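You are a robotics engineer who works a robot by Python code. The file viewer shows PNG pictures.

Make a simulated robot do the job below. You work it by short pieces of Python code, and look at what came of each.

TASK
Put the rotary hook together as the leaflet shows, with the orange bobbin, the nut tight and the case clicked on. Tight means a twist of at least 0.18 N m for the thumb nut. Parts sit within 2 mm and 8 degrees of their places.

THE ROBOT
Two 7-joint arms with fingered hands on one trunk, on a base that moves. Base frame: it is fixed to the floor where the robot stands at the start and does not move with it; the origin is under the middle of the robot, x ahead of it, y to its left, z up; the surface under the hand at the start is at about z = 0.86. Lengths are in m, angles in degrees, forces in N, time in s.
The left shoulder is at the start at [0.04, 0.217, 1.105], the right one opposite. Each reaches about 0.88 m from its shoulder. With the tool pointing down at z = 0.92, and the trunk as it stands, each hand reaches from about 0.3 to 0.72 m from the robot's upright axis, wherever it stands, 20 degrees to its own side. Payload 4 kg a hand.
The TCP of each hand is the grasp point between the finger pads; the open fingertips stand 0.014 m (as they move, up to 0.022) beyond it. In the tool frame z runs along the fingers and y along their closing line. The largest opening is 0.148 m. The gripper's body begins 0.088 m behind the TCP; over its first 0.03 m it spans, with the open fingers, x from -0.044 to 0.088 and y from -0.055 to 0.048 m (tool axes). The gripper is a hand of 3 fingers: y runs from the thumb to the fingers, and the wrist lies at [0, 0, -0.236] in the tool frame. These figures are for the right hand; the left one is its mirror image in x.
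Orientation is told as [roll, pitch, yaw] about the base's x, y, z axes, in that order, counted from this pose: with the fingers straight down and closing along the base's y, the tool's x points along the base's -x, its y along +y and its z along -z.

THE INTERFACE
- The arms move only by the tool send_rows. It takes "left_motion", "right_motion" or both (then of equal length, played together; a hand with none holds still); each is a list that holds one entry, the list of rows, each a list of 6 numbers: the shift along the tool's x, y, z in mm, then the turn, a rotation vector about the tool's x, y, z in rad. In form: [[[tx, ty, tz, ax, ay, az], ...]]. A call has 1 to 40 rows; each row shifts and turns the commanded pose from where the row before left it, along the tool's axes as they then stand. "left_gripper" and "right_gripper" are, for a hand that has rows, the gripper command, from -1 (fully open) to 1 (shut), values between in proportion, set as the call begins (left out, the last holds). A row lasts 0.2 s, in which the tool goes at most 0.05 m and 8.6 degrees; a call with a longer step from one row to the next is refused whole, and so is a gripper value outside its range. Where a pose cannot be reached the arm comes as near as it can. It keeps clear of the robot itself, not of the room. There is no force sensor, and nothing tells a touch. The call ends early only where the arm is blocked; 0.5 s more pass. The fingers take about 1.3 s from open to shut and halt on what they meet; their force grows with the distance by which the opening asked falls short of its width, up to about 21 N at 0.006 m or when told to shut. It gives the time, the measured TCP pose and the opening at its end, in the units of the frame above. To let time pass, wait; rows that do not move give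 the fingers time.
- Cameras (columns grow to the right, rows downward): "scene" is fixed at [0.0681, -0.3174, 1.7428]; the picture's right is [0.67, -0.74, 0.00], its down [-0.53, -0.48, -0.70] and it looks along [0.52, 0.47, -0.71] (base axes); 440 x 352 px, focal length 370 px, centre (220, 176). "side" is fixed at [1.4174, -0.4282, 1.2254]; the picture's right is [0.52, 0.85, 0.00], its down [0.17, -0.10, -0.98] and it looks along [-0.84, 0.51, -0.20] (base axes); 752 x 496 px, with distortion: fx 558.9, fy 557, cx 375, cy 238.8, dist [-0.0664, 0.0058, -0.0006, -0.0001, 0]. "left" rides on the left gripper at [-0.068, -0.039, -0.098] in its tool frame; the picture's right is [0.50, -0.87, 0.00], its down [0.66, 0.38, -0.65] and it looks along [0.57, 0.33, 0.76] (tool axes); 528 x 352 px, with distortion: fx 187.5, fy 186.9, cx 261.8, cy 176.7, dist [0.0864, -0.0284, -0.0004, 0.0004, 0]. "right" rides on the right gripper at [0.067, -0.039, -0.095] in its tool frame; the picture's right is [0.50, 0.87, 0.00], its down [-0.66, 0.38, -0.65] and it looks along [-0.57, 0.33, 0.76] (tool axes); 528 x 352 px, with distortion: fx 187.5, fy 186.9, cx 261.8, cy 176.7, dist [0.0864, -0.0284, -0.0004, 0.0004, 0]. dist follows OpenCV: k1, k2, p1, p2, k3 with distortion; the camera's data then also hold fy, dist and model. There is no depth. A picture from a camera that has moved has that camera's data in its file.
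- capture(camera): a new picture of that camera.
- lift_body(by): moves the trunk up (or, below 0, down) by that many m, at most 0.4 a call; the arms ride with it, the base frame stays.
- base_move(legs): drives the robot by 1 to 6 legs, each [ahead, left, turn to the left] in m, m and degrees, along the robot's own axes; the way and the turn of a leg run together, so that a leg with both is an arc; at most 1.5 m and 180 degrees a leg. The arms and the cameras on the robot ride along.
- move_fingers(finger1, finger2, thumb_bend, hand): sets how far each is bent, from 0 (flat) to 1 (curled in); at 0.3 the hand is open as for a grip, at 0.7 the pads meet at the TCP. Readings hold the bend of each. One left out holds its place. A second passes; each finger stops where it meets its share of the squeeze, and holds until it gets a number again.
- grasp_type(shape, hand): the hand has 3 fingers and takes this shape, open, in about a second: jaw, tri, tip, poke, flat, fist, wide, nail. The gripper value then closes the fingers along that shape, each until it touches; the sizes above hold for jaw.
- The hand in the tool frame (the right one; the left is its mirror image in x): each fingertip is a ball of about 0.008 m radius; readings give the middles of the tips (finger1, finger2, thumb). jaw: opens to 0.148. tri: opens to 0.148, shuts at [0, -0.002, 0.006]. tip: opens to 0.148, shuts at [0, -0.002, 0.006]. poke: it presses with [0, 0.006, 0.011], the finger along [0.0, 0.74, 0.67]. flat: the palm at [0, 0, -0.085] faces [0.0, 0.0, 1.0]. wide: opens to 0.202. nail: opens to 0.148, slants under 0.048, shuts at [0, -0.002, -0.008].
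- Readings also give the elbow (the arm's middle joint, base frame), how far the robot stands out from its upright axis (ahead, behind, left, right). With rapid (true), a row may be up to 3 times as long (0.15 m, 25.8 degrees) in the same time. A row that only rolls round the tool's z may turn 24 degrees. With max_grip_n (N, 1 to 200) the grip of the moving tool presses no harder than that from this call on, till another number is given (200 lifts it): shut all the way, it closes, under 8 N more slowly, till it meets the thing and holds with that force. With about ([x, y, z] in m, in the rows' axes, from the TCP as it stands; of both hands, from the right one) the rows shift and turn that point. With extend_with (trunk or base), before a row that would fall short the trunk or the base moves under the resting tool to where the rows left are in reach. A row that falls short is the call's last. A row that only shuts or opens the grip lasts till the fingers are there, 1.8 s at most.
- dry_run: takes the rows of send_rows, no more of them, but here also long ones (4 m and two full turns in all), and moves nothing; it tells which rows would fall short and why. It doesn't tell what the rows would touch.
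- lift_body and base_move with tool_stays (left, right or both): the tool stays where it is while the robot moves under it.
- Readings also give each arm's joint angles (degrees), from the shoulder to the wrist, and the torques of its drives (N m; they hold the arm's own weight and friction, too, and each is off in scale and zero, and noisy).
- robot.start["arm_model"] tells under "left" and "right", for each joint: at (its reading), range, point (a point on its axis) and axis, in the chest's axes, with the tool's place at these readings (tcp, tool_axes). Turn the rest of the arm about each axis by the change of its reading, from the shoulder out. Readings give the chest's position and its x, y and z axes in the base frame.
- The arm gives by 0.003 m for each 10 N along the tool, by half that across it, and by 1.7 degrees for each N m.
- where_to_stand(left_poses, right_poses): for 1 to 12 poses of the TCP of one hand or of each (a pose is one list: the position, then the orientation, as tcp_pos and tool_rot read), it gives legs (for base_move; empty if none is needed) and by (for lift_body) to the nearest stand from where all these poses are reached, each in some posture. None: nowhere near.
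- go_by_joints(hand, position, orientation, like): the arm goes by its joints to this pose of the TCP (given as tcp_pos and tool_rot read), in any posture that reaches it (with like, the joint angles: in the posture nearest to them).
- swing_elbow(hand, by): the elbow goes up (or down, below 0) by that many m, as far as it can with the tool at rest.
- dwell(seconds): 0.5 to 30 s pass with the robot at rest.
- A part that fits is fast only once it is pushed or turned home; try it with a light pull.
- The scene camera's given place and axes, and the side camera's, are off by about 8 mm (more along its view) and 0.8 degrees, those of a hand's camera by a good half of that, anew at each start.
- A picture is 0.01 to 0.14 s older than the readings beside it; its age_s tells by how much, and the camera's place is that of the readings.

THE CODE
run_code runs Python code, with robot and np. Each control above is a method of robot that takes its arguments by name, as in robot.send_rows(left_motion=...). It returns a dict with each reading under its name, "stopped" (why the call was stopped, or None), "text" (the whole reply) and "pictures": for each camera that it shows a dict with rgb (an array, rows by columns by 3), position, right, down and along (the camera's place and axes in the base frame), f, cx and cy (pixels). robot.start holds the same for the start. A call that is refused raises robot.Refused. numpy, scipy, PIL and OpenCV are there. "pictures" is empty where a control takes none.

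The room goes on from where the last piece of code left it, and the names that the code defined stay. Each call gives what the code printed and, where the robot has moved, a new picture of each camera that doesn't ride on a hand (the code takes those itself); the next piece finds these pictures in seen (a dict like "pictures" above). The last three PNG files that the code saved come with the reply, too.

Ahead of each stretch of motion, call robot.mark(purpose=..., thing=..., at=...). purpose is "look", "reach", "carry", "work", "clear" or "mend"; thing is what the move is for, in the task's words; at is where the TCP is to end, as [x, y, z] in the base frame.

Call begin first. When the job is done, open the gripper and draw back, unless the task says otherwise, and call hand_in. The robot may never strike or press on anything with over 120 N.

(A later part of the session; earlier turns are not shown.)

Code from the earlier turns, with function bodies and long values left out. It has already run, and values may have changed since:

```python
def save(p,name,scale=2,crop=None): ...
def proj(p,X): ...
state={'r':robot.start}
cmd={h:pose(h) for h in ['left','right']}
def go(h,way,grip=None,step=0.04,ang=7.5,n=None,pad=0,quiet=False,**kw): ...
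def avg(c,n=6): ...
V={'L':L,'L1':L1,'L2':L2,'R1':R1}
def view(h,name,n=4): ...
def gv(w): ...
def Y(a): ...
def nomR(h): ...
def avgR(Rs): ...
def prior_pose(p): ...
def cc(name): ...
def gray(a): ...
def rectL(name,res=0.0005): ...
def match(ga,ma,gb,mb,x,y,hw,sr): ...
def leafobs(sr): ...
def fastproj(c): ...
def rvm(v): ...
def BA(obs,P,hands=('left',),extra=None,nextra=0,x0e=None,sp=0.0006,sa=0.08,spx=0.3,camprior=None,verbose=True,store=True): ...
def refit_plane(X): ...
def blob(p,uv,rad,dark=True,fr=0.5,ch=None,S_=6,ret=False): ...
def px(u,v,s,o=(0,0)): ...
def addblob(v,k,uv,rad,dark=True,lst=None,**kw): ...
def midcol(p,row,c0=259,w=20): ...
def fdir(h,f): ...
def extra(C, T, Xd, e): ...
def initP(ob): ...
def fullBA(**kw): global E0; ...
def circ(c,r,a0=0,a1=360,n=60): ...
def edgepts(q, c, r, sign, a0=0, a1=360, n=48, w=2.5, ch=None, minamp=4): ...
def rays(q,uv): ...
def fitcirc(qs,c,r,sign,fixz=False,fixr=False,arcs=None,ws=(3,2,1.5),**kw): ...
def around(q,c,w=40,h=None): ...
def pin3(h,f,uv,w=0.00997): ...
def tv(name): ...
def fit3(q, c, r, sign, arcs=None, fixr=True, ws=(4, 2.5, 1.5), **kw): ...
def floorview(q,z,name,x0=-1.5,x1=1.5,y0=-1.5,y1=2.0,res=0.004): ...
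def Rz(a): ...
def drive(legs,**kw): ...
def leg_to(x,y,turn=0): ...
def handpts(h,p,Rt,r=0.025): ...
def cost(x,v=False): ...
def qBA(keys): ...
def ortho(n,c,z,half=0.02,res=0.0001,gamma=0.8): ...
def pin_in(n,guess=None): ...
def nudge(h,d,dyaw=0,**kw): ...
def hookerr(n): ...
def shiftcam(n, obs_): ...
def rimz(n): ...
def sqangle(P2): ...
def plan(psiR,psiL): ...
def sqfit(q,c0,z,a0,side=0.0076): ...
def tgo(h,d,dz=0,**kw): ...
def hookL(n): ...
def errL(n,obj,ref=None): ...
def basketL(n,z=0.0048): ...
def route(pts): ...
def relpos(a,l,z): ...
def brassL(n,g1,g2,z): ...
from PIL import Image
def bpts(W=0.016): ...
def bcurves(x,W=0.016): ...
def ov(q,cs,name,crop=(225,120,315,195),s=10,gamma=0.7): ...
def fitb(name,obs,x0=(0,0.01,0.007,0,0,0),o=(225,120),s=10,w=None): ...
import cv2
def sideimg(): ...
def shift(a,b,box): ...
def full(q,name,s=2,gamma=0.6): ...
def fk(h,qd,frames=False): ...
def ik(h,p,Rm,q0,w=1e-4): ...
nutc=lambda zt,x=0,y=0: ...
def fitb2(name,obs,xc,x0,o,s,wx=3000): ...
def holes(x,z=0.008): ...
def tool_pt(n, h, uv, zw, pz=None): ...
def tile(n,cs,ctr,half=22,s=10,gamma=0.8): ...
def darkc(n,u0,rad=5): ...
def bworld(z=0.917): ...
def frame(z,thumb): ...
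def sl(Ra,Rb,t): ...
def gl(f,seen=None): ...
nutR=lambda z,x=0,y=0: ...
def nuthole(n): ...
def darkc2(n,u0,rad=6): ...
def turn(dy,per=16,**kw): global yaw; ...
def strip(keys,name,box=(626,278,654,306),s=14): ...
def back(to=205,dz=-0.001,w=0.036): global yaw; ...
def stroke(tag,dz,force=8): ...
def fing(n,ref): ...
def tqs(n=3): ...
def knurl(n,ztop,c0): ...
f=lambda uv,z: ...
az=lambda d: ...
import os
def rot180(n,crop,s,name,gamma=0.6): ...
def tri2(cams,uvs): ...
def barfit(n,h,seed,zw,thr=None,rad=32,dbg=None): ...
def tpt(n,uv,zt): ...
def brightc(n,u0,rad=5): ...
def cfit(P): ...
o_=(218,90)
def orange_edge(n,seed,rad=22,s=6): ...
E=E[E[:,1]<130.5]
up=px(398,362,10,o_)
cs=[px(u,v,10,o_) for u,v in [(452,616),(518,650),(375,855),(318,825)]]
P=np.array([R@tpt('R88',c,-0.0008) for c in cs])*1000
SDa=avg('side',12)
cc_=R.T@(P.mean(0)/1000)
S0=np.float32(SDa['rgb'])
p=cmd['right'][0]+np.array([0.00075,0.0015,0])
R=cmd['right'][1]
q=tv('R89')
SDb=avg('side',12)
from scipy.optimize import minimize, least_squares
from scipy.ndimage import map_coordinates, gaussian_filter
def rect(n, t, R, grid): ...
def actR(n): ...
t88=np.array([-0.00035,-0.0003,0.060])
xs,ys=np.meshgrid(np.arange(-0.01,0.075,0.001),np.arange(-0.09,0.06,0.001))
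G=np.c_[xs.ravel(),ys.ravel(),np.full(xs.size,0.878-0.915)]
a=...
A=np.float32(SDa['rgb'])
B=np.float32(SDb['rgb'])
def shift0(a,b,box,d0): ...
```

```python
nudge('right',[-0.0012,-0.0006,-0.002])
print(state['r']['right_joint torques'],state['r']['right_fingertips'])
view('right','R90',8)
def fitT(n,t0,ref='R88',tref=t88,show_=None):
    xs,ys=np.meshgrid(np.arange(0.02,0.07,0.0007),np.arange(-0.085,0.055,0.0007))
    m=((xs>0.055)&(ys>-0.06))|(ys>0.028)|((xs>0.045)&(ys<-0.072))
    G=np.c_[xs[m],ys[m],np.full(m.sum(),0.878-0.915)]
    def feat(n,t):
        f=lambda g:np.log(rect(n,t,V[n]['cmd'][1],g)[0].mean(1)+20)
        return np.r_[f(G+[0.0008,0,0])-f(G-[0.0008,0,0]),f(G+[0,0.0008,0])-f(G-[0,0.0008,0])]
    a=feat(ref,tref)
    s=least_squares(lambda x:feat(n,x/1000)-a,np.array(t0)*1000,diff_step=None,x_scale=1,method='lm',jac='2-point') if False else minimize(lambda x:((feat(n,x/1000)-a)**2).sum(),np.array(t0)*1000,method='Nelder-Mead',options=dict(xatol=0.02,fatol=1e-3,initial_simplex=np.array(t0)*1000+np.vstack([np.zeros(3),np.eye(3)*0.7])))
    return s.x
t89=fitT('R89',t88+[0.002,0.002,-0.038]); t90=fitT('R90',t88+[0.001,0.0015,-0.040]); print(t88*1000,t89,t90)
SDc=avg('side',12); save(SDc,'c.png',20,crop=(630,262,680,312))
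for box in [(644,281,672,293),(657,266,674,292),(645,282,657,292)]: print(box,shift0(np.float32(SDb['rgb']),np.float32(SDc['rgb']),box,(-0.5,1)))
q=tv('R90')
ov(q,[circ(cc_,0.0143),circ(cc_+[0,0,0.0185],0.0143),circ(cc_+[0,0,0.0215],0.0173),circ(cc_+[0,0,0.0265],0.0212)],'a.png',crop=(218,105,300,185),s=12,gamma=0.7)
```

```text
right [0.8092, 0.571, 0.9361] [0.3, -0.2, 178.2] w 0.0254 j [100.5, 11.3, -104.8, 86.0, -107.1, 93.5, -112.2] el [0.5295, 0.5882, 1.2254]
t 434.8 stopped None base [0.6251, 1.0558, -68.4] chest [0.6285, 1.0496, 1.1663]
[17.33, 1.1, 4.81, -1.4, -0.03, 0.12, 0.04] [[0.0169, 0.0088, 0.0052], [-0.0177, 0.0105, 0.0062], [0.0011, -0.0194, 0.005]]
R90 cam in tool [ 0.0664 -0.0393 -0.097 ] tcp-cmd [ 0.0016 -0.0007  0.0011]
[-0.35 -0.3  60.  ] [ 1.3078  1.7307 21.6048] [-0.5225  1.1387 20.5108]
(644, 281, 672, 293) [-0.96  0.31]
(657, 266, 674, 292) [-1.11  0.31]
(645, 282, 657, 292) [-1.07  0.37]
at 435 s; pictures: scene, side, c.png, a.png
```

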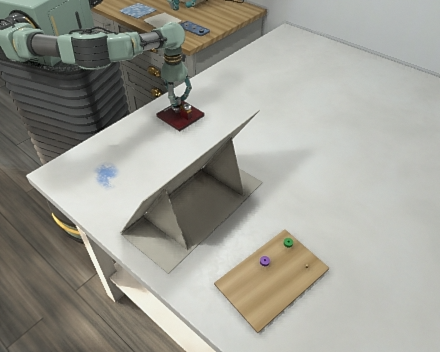

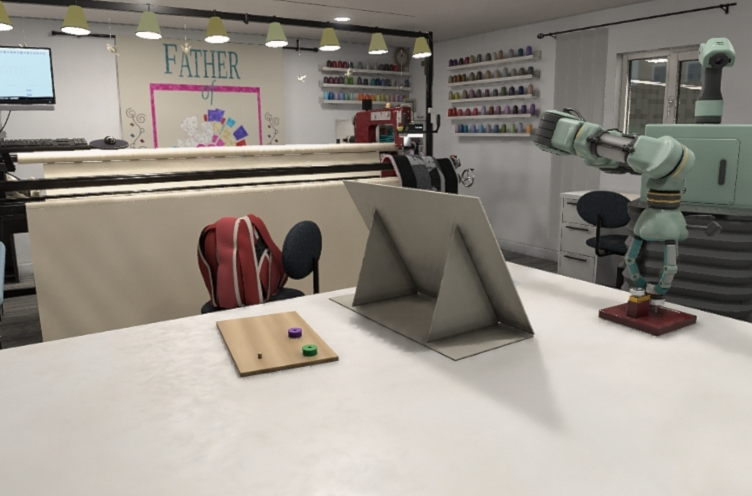

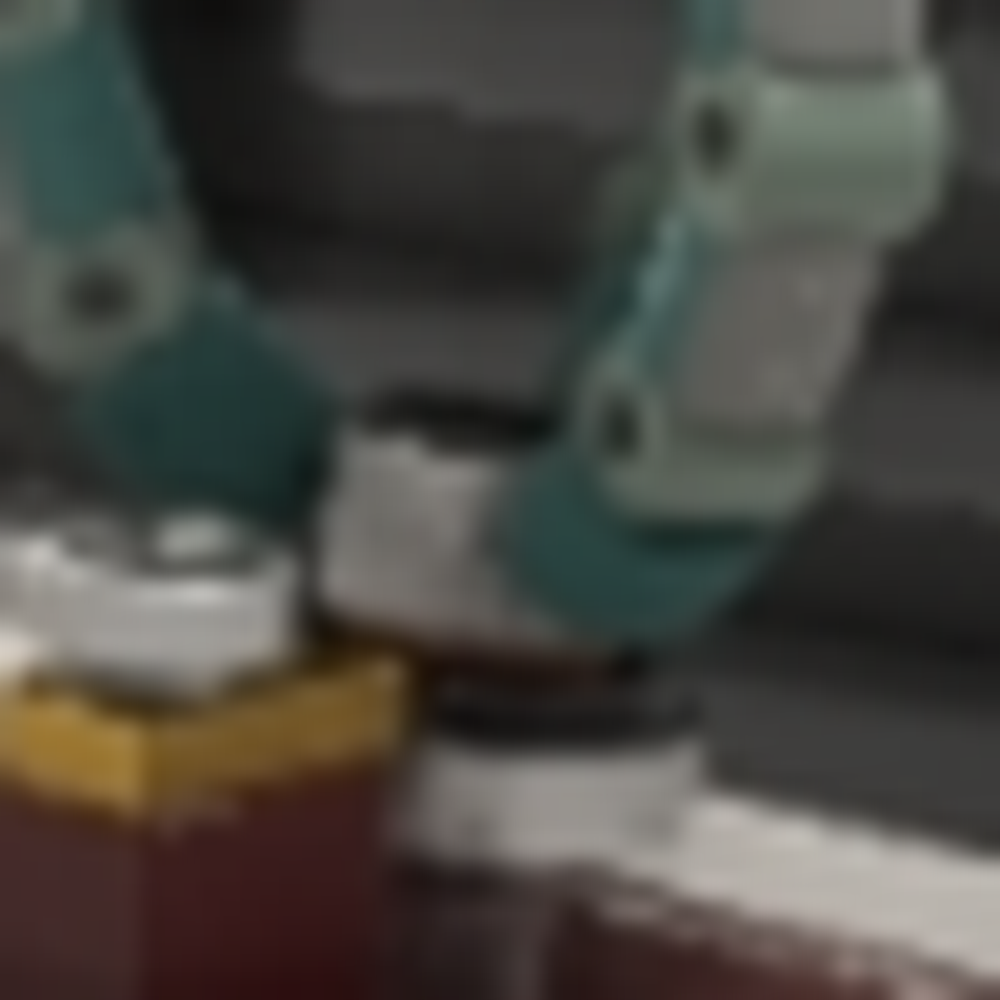

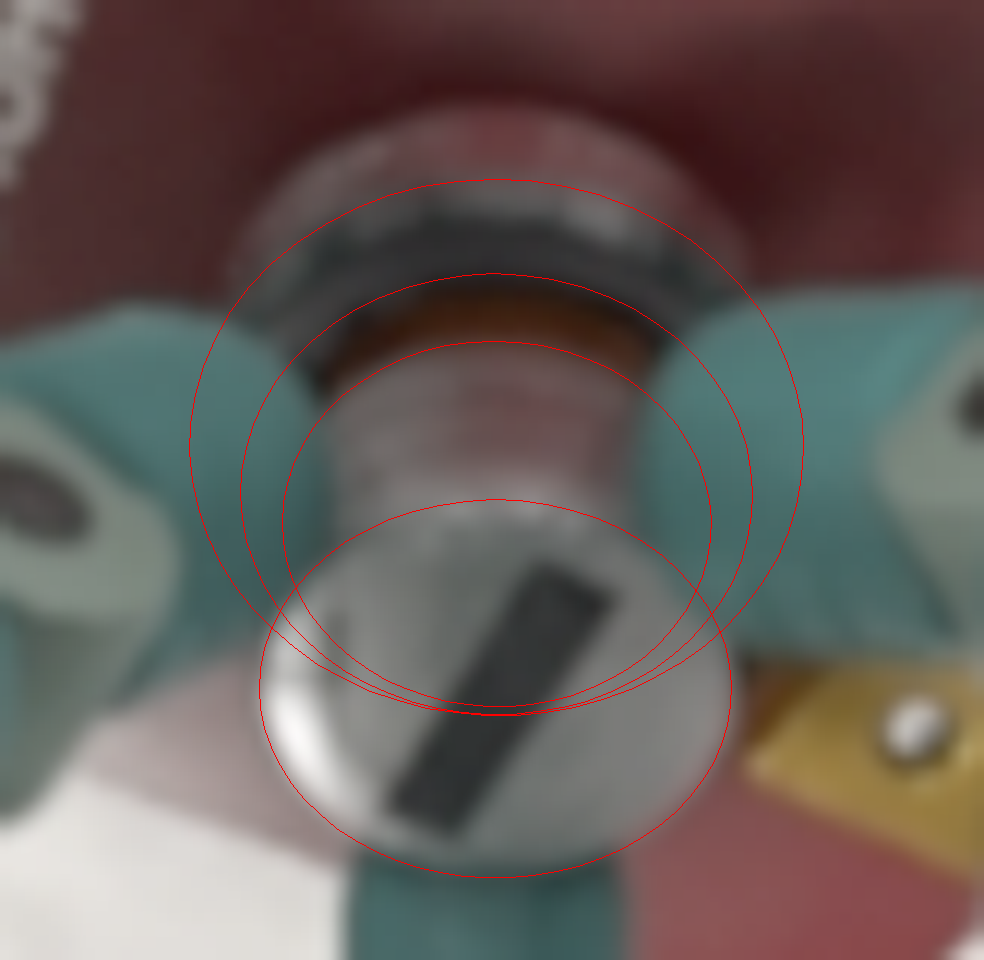

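```python
nudge('right',[0.0003,0,-0.0075],step=0.002)
print(state['r']['right_joint torques'],state['r']['right_fingertips'])
view('right','R91',8)
t91=fitT('R91',t90/1000+[0.0005,0,-0.007]); print(t91)
SDd=avg('side',12); save(SDd,'c.png',20,crop=(630,262,680,312))
print(shift(S0,np.float32(SDd['rgb']),(595,305,700,338)))
q=tv('R91')
ov(q,[circ(cc_,0.0143),circ(cc_+[0,0,0.0185],0.0143)],'a.png',crop=(218,105,300,185),s=12,gamma=0.7)
```

```text
right [0.8092, 0.5713, 0.9277] [0.3, -0.2, 178.2] w 0.0247 j [99.7, 11.2, -105.1, 85.9, -107.6, 92.8, -111.8] el [0.535, 0.5846, 1.2226]
t 436.0 stopped None base [0.6251, 1.0558, -68.4] chest [0.6285, 1.0496, 1.1663]
[18.08, 0.16, 4.53, -1.33, -0.11, 0.18, 0.03] [[0.0165, 0.0094, 0.006], [-0.0177, 0.0105, 0.0062], [0.0011, -0.0194, 0.005]]
R91 cam in tool [ 0.0654 -0.0388 -0.0966] tcp-cmd [ 0.0013 -0.0004  0.0002]
[-0.4629  1.0484 12.1713]
[ 0.04 -0.02]
at 436 s; pictures: scene, side, c.png, a.png
```

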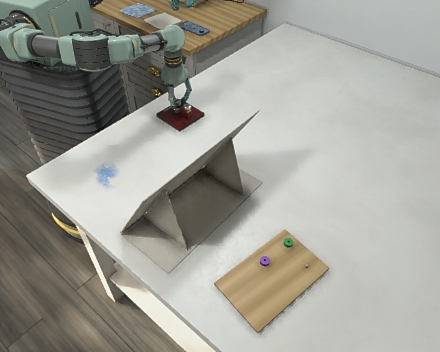

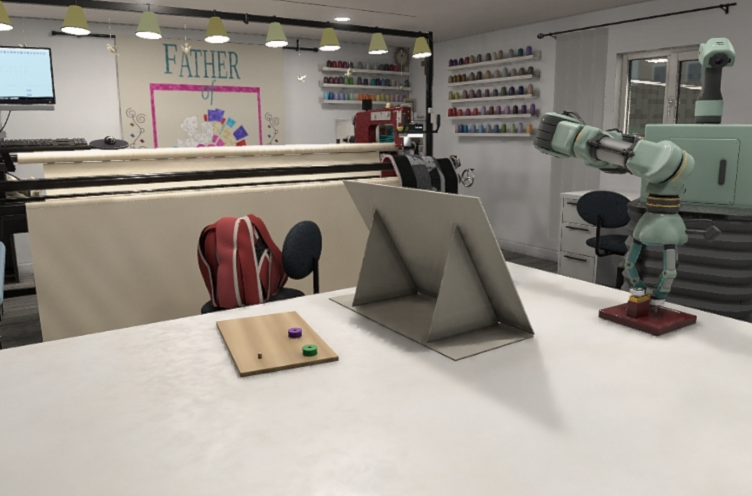

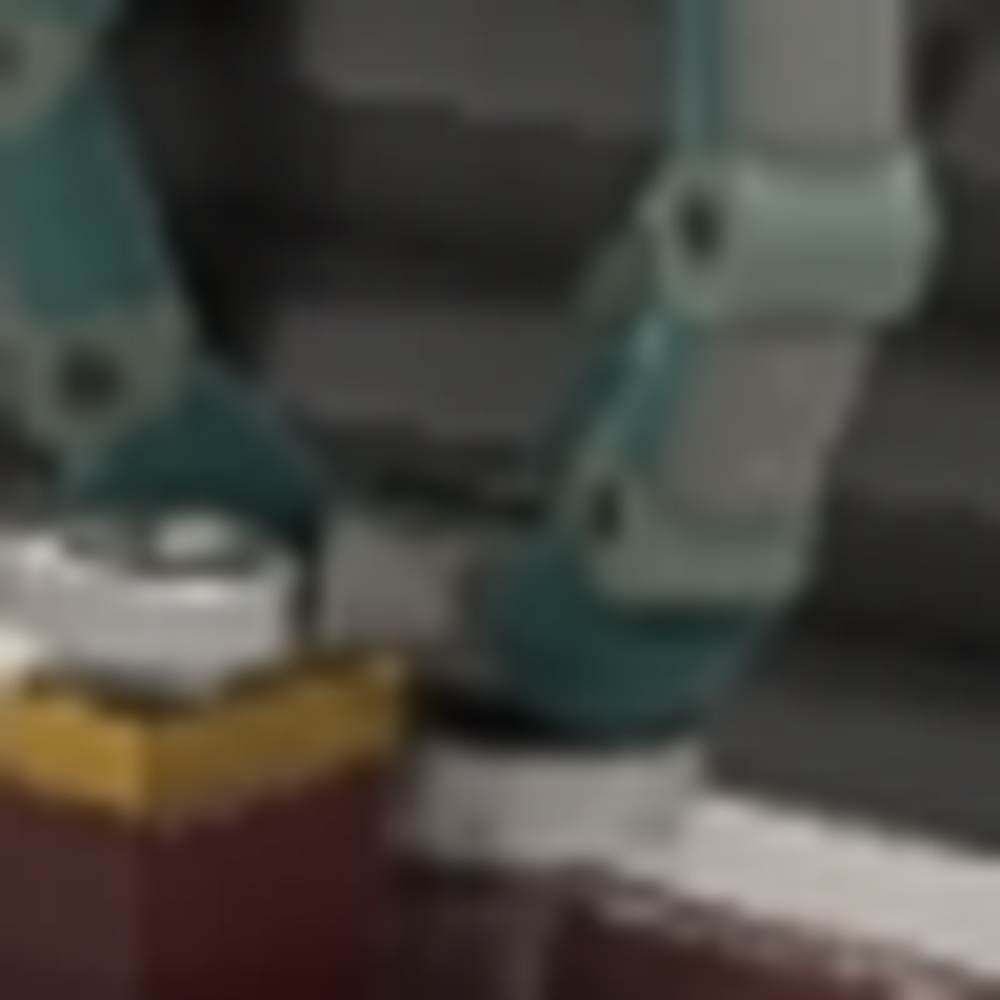

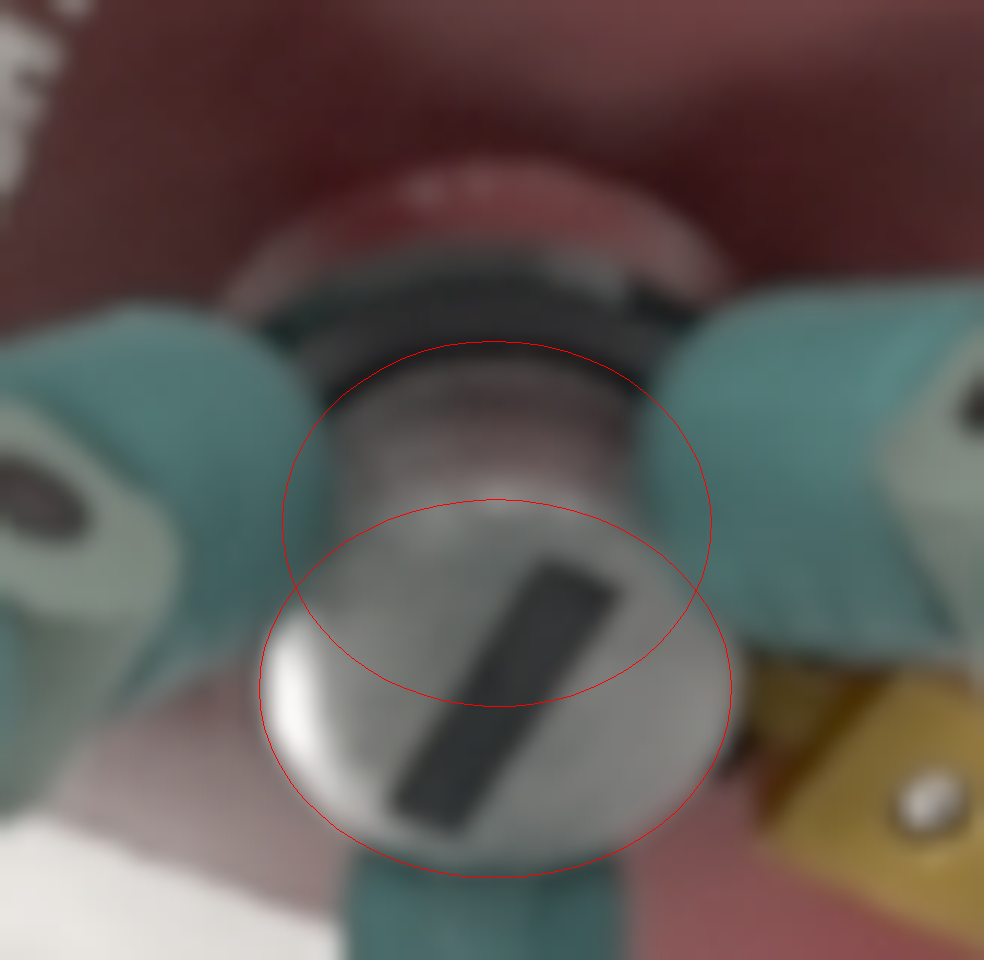

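```python
nudge('right',[0.0002,0,-0.0017])
print(state['r']['right_joint torques'],state['r']['right_fingertips'])
view('right','R92',8); t92=fitT('R92',t91/1000+[0,0,-0.0015]); print(t92)
tgo('right',[0,0,0],grip=gv(0.036))
view('right','R93',8); t93=fitT('R93',t92/1000); print(t93)
SDe=avg('side',12); save(SDe,'c.png',20,crop=(630,262,680,312))
q=tv('R93')
ov(q,[circ(cc_,0.0143)],'a.png',crop=(218,105,300,185),s=12,gamma=0.7)
```

```text
right [0.8095, 0.5706, 0.9251] [0.3, -0.2, 178.2] w 0.0247 j [99.5, 11.1, -105.1, 85.7, -107.6, 92.7, -111.8] el [0.5316, 0.5854, 1.2198]
t 436.5 stopped None base [0.6251, 1.0558, -68.4] chest [0.6284, 1.0496, 1.1663]
[17.87, 0.12, 4.59, -1.91, -0.12, 0.11, 0.0] [[0.0165, 0.0094, 0.006], [-0.0177, 0.0105, 0.0062], [0.0011, -0.0194, 0.005]]
R92 cam in tool [ 0.067  -0.0379 -0.0985] tcp-cmd [ 0.0014 -0.0011 -0.0007]
[ 0.1888  1.0657 10.867 ]
right [0.8097, 0.5707, 0.9251] [0.3, -0.2, 178.2] w 0.0354 j [99.5, 11.1, -105.1, 85.7, -107.6, 92.7, -111.8] el [0.5316, 0.5854, 1.2198]
t 437.6 stopped None base [0.6251, 1.0558, -68.4] chest [0.6284, 1.0497, 1.1663]
R93 cam in tool [ 0.0669 -0.0379 -0.0985] tcp-cmd [ 0.0016 -0.001  -0.0007]
[ 0.3914  1.0483 10.7535]
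at 438 s; pictures: scene, side, c.png, a.png
```

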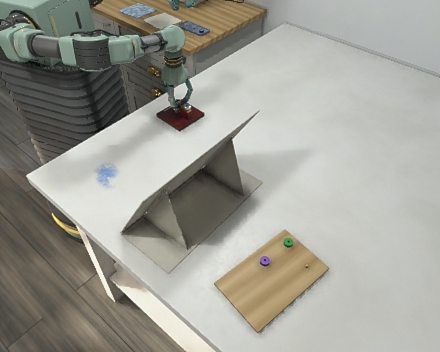

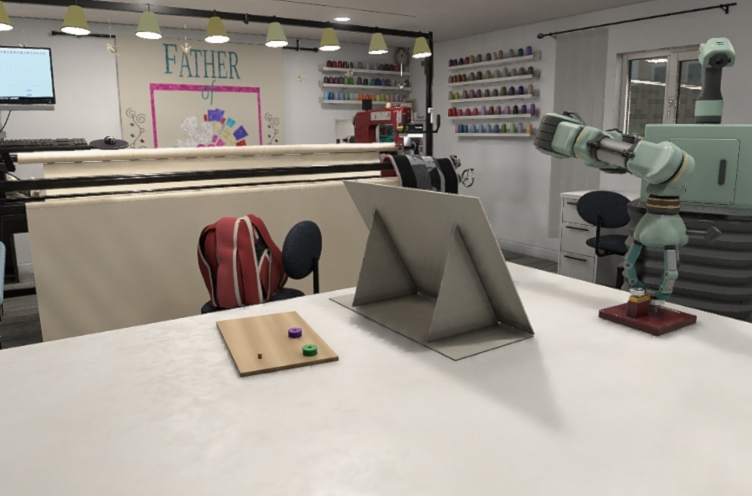

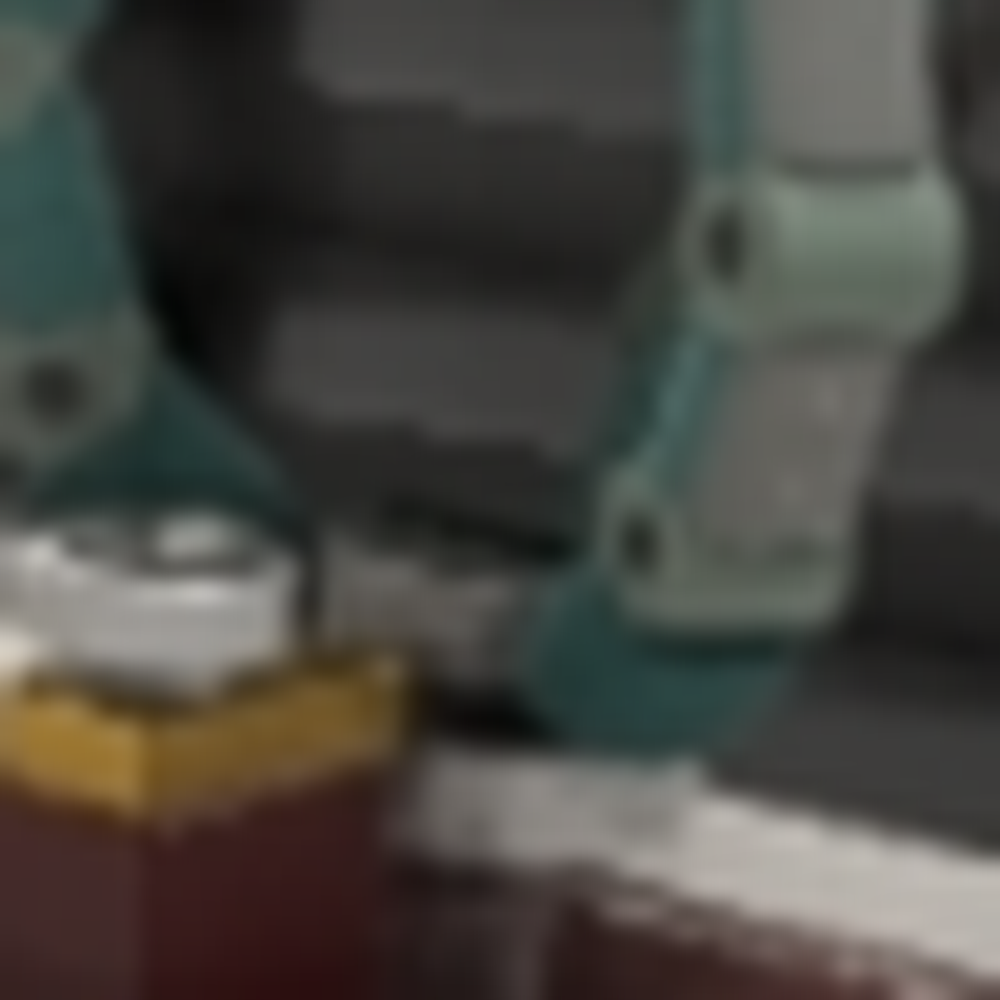

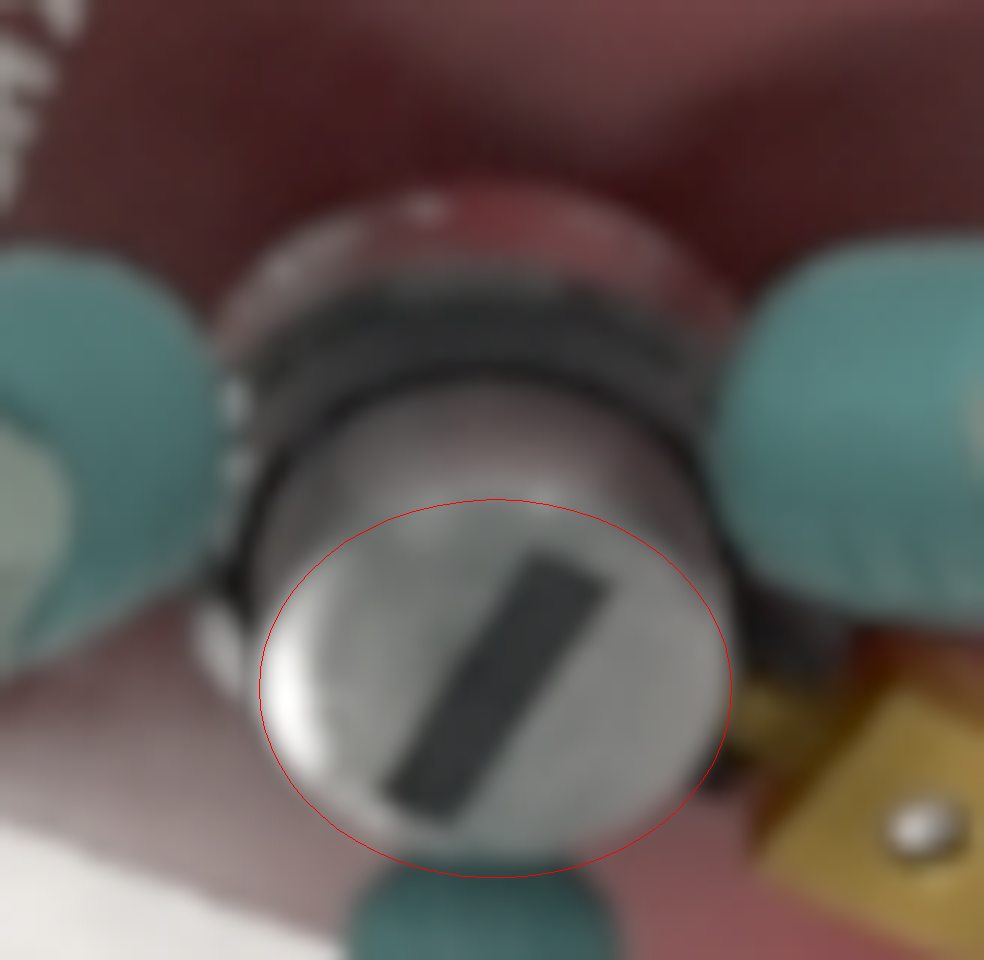

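```python
def caseh(n,t,seed=None):
    g=np.float32(V[n]['rgb']).mean(2); R=V[n]['cmd'][1]; q=tv(n)
    if seed is None: seed=proj(q,(np.array([[0,0,0.009]])-np.array(t)/1000)@R)[0]
    s=6;rad=16;x0,y0=int(seed[0])-rad,int(seed[1])-rad
    G=cv2.resize(g[y0:y0+2*rad,x0:x0+2*rad],None,fx=s,fy=s,interpolation=cv2.INTER_CUBIC)
    c=G[rad*s-8:rad*s+8,rad*s-8:rad*s+8].min(); hi=np.percentile(G[rad*s-45:rad*s+45,rad*s-45:rad*s+45],65)
    nl,lab=cv2.connectedComponents(np.uint8(G<(c+hi)/2))
    yy,xx=np.unravel_index(np.argmin(G[rad*s-8:rad*s+8,rad*s-8:rad*s+8]),(16,16))
    m=lab==lab[rad*s-8+yy,rad*s-8+xx]
    cnt=max(cv2.findContours(np.uint8(m),cv2.RETR_EXTERNAL,cv2.CHAIN_APPROX_NONE)[0],key=len)[:,0]
    uv=(cnt+0.5)/s-0.5+[x0,y0]
    def at(z):
        P=np.float32([(R@tpt(n,a,(t[2]-z)/1000)*1000+t)[:2] for a in uv[::2]]); M=cv2.moments(P)
        return np.array([M['m10'],M['m01']])/M['m00'],0.5*np.degrees(np.arctan2(2*M['mu11'],M['mu20']-M['mu02'])),cv2.minAreaRect(P)[1]
    e=(R@np.array(q['position']))[:2]; e/=np.linalg.norm(e)
    c0,c1=at(8)[0]@e,at(12)[0]@e; z=8-c0*4/(c1-c0)
    c,az,sz=at(z); print(n,'bar top over bobbin top %.2f mm'%z,'side',np.round(c,2),'az %.1f'%az,np.round(sz,1)); return z
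for n,t in (('R91',t91),('R92',t92),('R93',t93)): caseh(n,t)
robot.mark(purpose='work',thing='case',at=[0.8081,0.5717,0.933])
p=cmd['right'][0].copy(); print(p)
nudge('right',[0,0,0.02],step=0.012)
view('right','R94',8); t94=fitT('R94',t93/1000+[0,0,0.02]); print(t94); caseh('R94',t94)
SDf=avg('side',12); save(SDf,'c.png',20,crop=(630,262,680,312))
```

```text
R91 bar top over bobbin top 12.99 mm side [ 0.01 -0.02] az 1.3 [21.3  5.6]
R92 bar top over bobbin top 11.03 mm side [ 0.13 -0.24] az 1.4 [21.5  5.5]
R93 bar top over bobbin top 9.76 mm side [-0.06  0.13] az 1.2 [21.3  5.7]
[0.8081 0.5717 0.9258]
right [0.8078, 0.5701, 0.9473] [0.3, -0.2, 178.2] w 0.0359 j [101.5, 11.4, -104.6, 85.9, -106.4, 94.2, -112.7] el [0.5283, 0.5903, 1.2329]
t 438.4 stopped None base [0.6251, 1.0558, -68.4] chest [0.6284, 1.0498, 1.1663]
R94 cam in tool [ 0.0671 -0.0387 -0.0955] tcp-cmd [-0.0003 -0.0016  0.0015]
[-0.7588  1.2167 30.1409]
R94 bar top over bobbin top 9.90 mm side [-0.06  0.12] az 1.8 [21.   5.8]
at 438 s; pictures: scene, side, c.png
```

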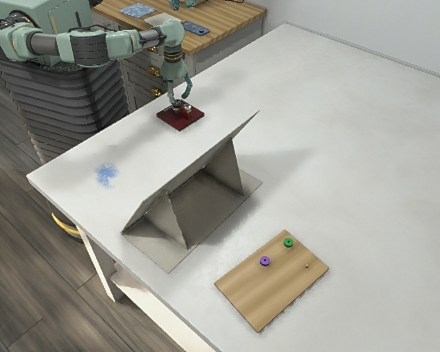

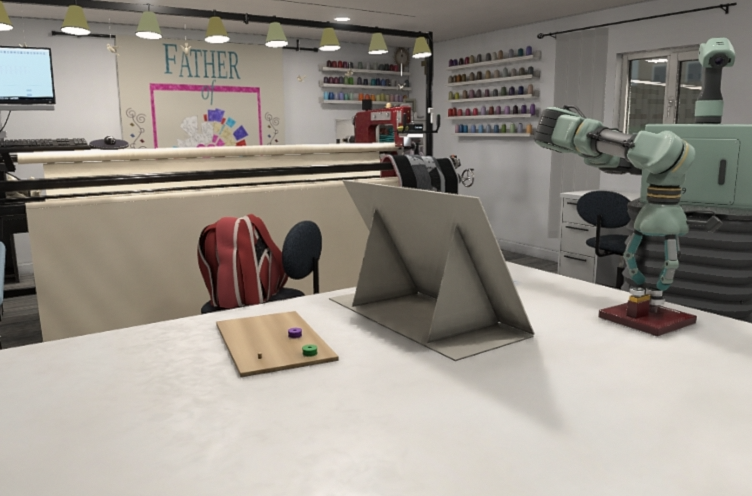

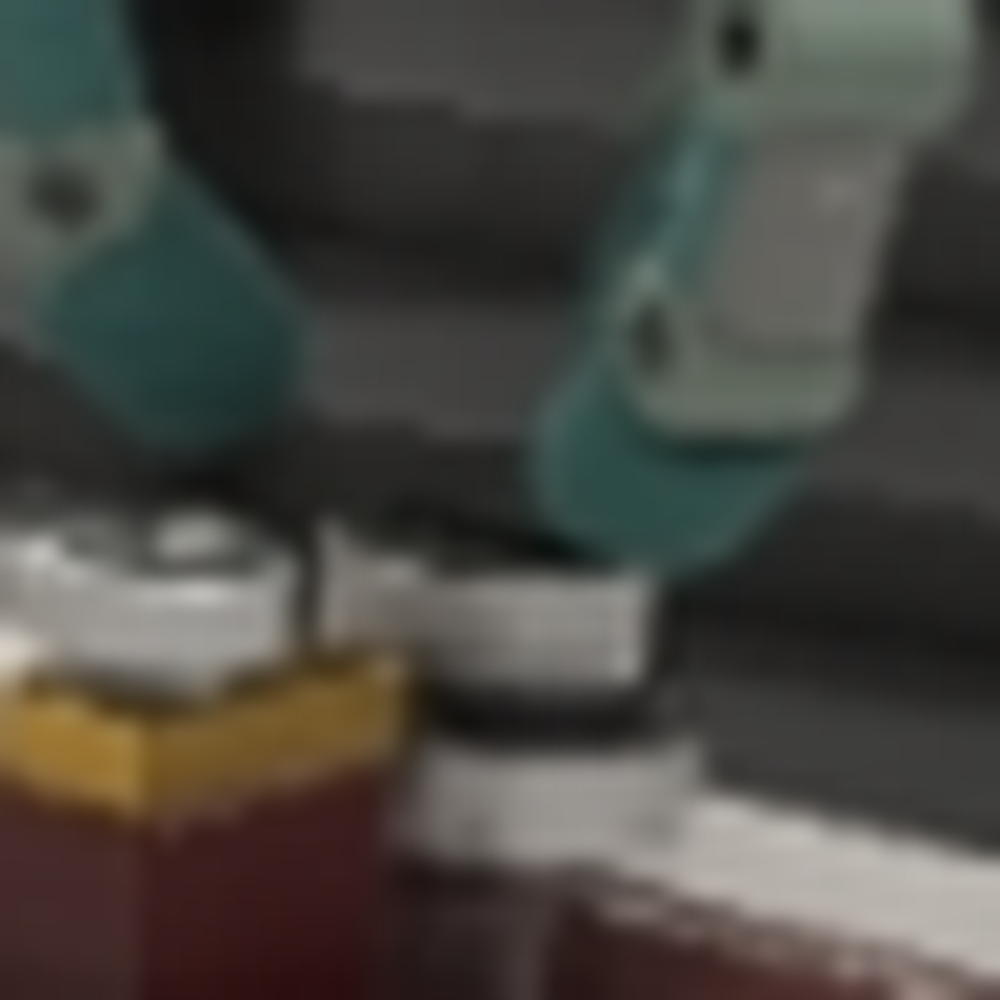

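```python
tq0=np.array(state['r']['right_joint torques']); print(tq0)
tgo('right',[0,0,0],grip=1,max_grip_n=200)
print(state['r']['right_fingertips'])
nudge('right',[0,0,-0.0125],step=0.0025)
print(state['r']['right_joint torques'],state['r']['right_fingertips'])
view('right','R95',8); t95=fitT('R95',t94/1000+[0.0005,0,-0.009]); print(t95)
SDg=avg('side',12); save(SDg,'c.png',20,crop=(630,262,680,312))
print(shift(S0,np.float32(SDg['rgb']),(595,305,700,338)))
ov(tv('R95'),[],'a.png',crop=(218,105,300,185),s=12,gamma=0.7)
```

```text
[18.28  1.4   5.11 -2.17  0.09  0.35 -0.01]
right [0.8078, 0.5699, 0.9472] [0.3, -0.2, 178.2] w 0.0003 j [101.6, 11.3, -104.6, 85.9, -106.4, 94.2, -112.8] el [0.5283, 0.5903, 1.2329]
t 440.2 stopped None base [0.6251, 1.0558, -68.4] chest [0.6284, 1.0497, 1.1663]
[[0.0047, 0.0033, 0.0064], [-0.0061, 0.0026, 0.0071], [0.0, -0.0056, 0.0061]]
right [0.8079, 0.5709, 0.9394] [0.4, 0.1, 178.2] w 0.0003 j [100.4, 11.5, -103.7, 85.8, -108.0, 94.7, -112.8] el [0.5322, 0.5875, 1.2222]
t 441.5 stopped None base [0.6251, 1.0558, -68.4] chest [0.6288, 1.0505, 1.1628]
[12.95, 0.97, 2.08, -0.41, -0.13, 0.21, 0.0] [[0.0047, 0.0033, 0.0064], [-0.0051, 0.0033, 0.0059], [0.0, -0.0056, 0.0061]]
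R95 cam in tool [ 0.068  -0.0393 -0.0972] tcp-cmd [-0.0002 -0.0008  0.0061]
[-0.2645  0.8137 23.521 ]
[ 0.02 -0.01]
at 442 s; pictures: scene, side, c.png, a.png
```

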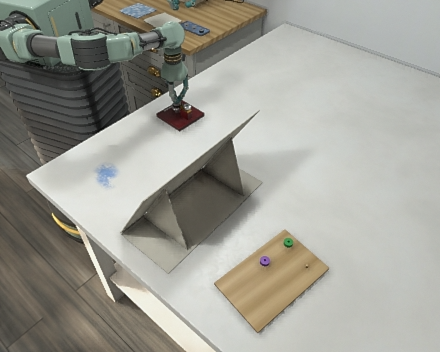

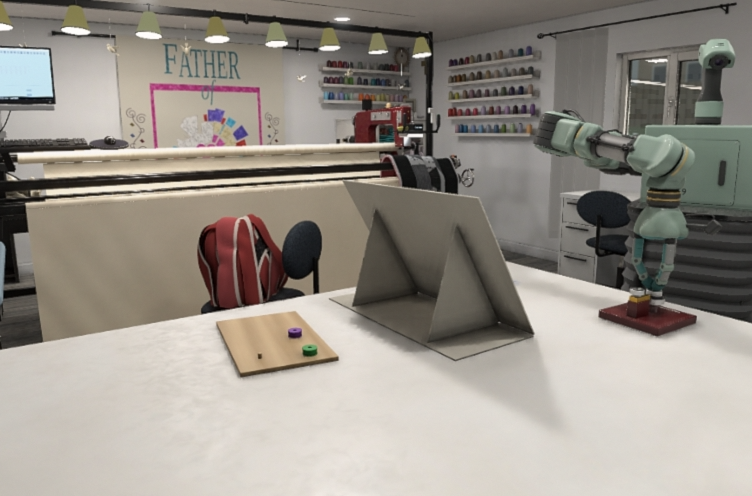

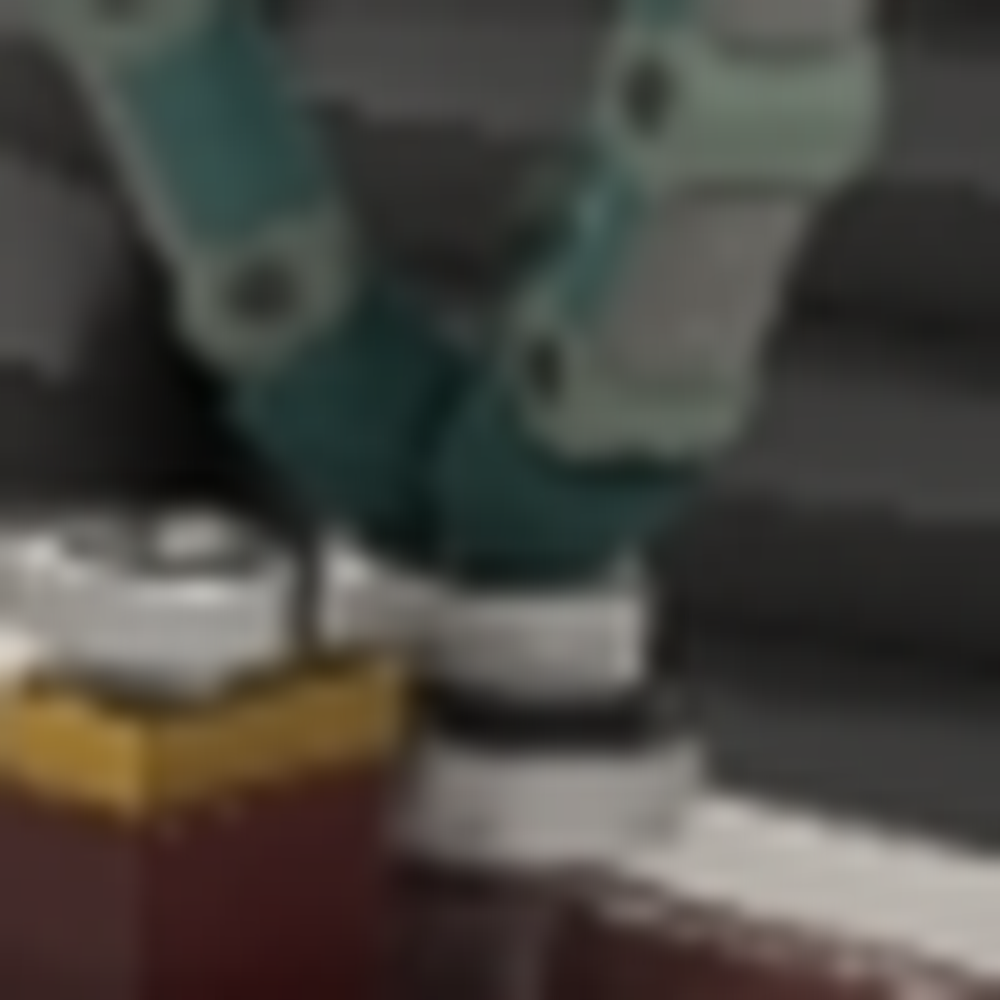

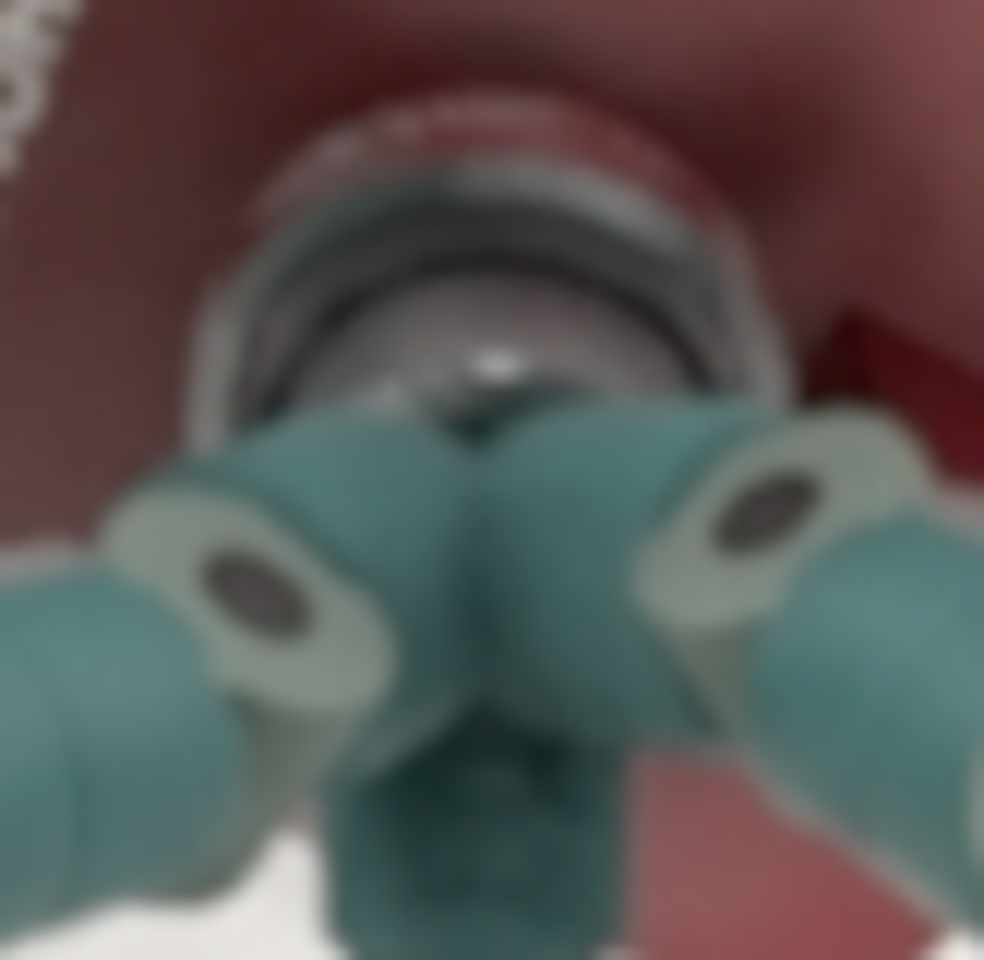

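```python
T=[]
for k in range(2):
    nudge('right',[0,0,-0.0035],step=0.002)
    print(state['r']['right_joint torques'],state['r']['right_fingertips'])
    n='R%d'%(96+k); view('right',n,8); t=fitT(n,t95/1000); print(t); T.append(t)
SDh=avg('side',12); save(SDh,'c.png',20,crop=(630,262,680,312))
print(shift(S0,np.float32(SDh['rgb']),(595,305,700,338)))
ov(tv('R97'),[],'a.png',crop=(218,105,300,185),s=12,gamma=0.7)
```

```text
right [0.8081, 0.5708, 0.9391] [0.6, 0.2, 178.0] w 0.0003 j [100.3, 11.4, -103.7, 85.7, -108.1, 94.7, -112.7] el [0.5298, 0.5873, 1.225]
t 442.2 stopped None base [0.6251, 1.0558, -68.4] chest [0.6267, 1.0524, 1.1641]
[9.74, -0.58, 0.32, -0.38, 0.11, -0.12, -0.16] [[0.0047, 0.0033, 0.0064], [-0.0065, 0.0029, 0.0054], [0.0, -0.0056, 0.0061]]
R96 cam in tool [ 0.068  -0.0393 -0.0972] tcp-cmd [ 0.     -0.0009  0.0093]
[ 0.0324  0.5627 23.4395]
right [0.8082, 0.5706, 0.9389] [0.6, 0.3, 178.0] w 0.0003 j [100.2, 11.4, -103.7, 85.6, -108.1, 94.6, -112.7] el [0.5309, 0.5877, 1.2233]
t 442.8 stopped None base [0.6251, 1.0558, -68.4] chest [0.6263, 1.0529, 1.1641]
[6.56, -1.43, -0.55, -0.58, 0.14, -0.26, 0.05] [[0.0047, 0.0033, 0.0064], [-0.0056, 0.002, 0.0061], [0.0, -0.0056, 0.0061]]
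R97 cam in tool [ 0.068  -0.0394 -0.0972] tcp-cmd [ 0.0001 -0.0011  0.0126]
[ 0.1905  0.3118 23.3295]
[ 0.03 -0.01]
at 443 s; pictures: scene, side, c.png, a.png
```

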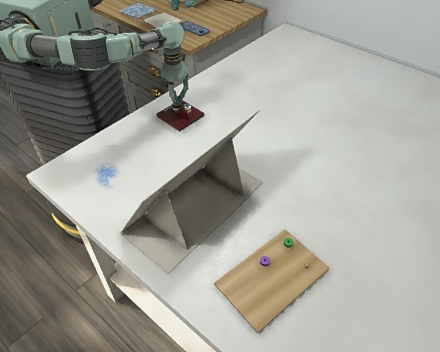

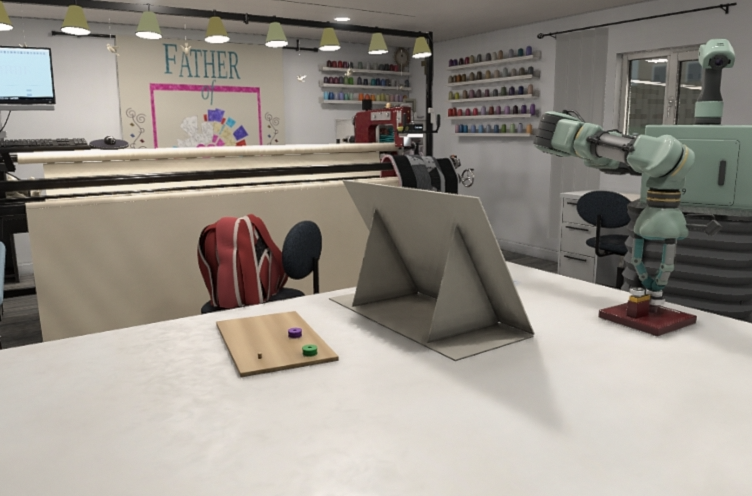

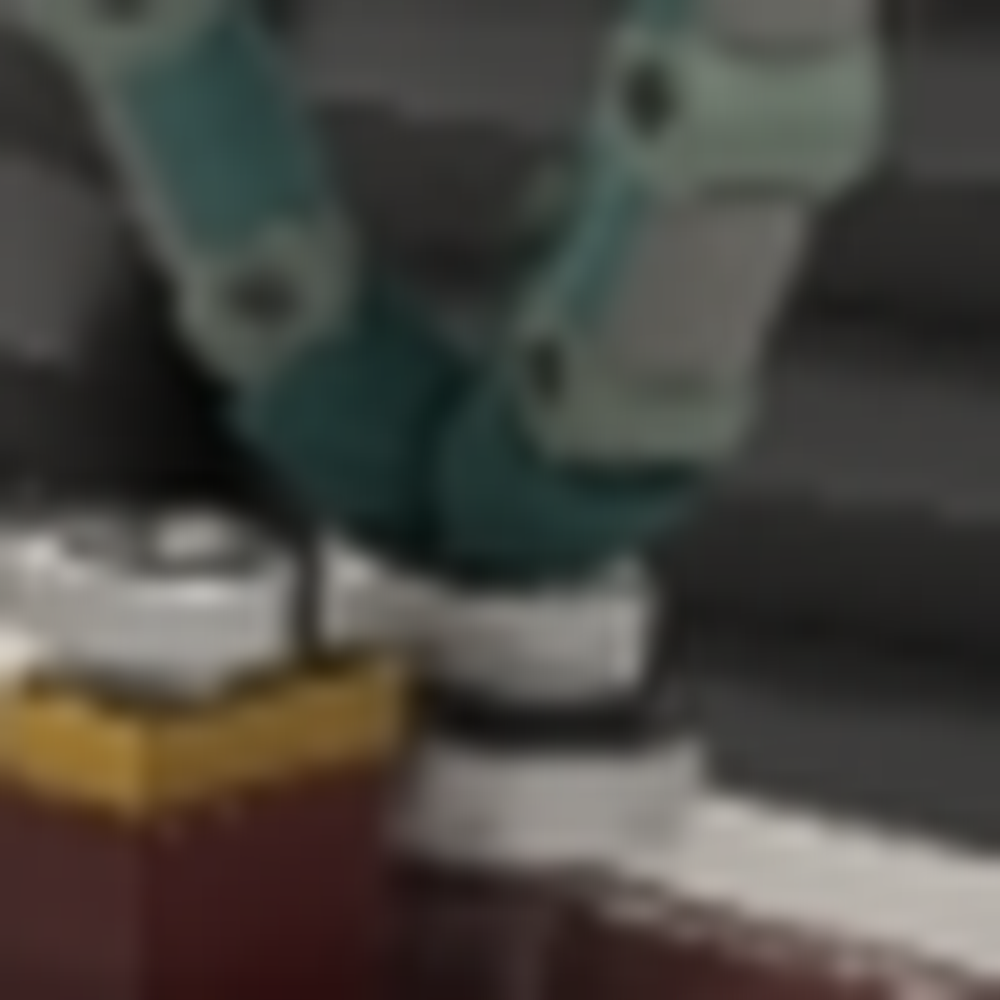

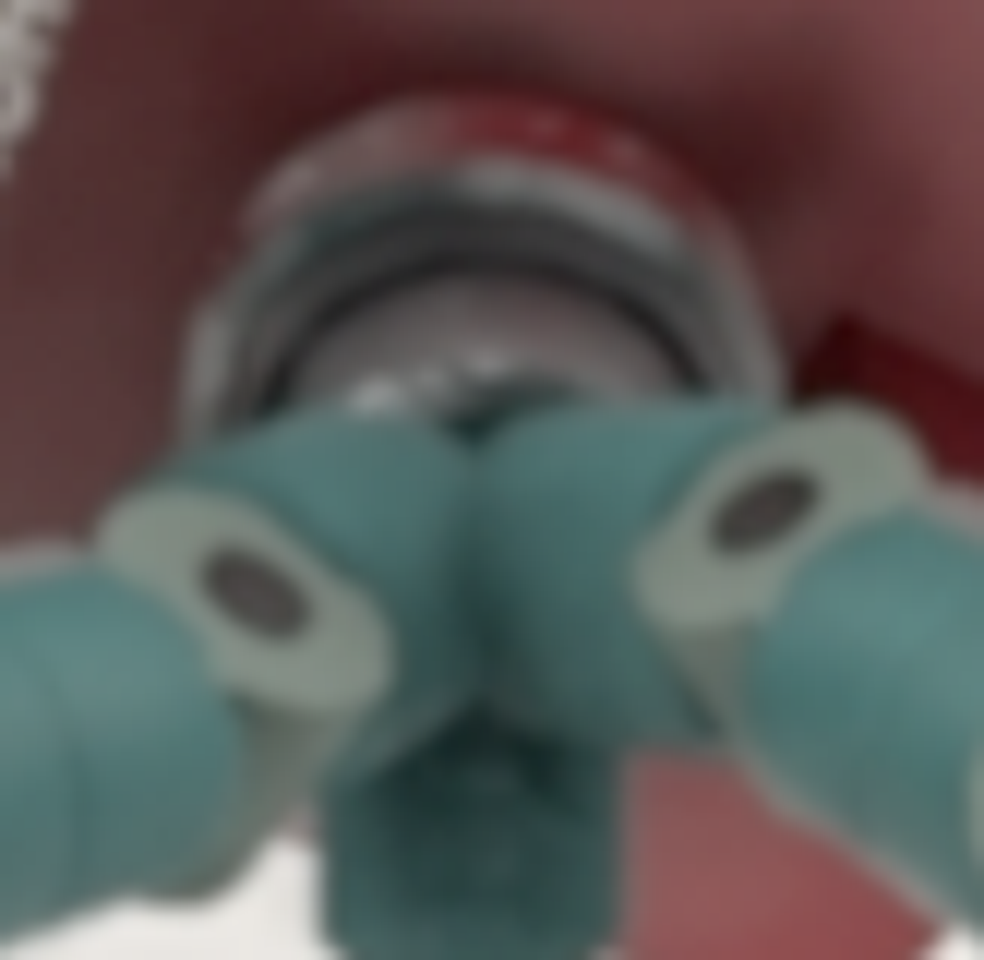

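```python
robot.mark(purpose='work',thing='case',at=[0.8081,0.5717,0.927])
nudge('right',[0,0,0.018],step=0.009)
tgo('right',[0,0,0],grip=gv(0.036))
view('right','R98',8); t98=fitT('R98',t94/1000+[0,0,-0.002]); print(t98); caseh('R98',t98)
SDi=avg('side',12)
A=[np.array(Image.fromarray(np.uint8(np.clip(s['rgb'],0,255))).crop((636,278,672,308)).resize((720,600),Image.LANCZOS)) for s in (SDf,SDi)]
Image.fromarray(np.hstack(A)).save('c.png')
A=[np.array(Image.fromarray(np.uint8(255*(np.clip(V[n]['rgb'],0,255)/255)**0.7)).crop((226,105,294,180)).resize((680,750),Image.BICUBIC)) for n in ('R94','R98')]
Image.fromarray(np.hstack(A)).save('a.png')
```

```text
right [0.8099, 0.5707, 0.9446] [0.3, 0.0, 178.3] w 0.0003 j [101.1, 11.4, -103.7, 85.8, -107.4, 95.3, -113.1] el [0.5297, 0.5901, 1.2265]
t 444.0 stopped None base [0.6252, 1.0558, -68.4] chest [0.6273, 1.0506, 1.164]
right [0.8099, 0.5703, 0.9445] [0.3, 0.0, 178.3] w 0.0352 j [101.1, 11.4, -103.7, 85.8, -107.4, 95.3, -113.1] el [0.5297, 0.5901, 1.2265]
t 445.0 stopped None base [0.6251, 1.0558, -68.4] chest [0.6273, 1.0503, 1.1641]
R98 cam in tool [ 0.0662 -0.0381 -0.0963] tcp-cmd [ 0.0018 -0.0014  0.0002]
[-0.4833  0.8389 28.6246]
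R98 bar top over bobbin top 9.00 mm side [-0.14  0.28] az 1.3 [21.1  5.8]
at 445 s; pictures: scene, side, c.png, a.png
```

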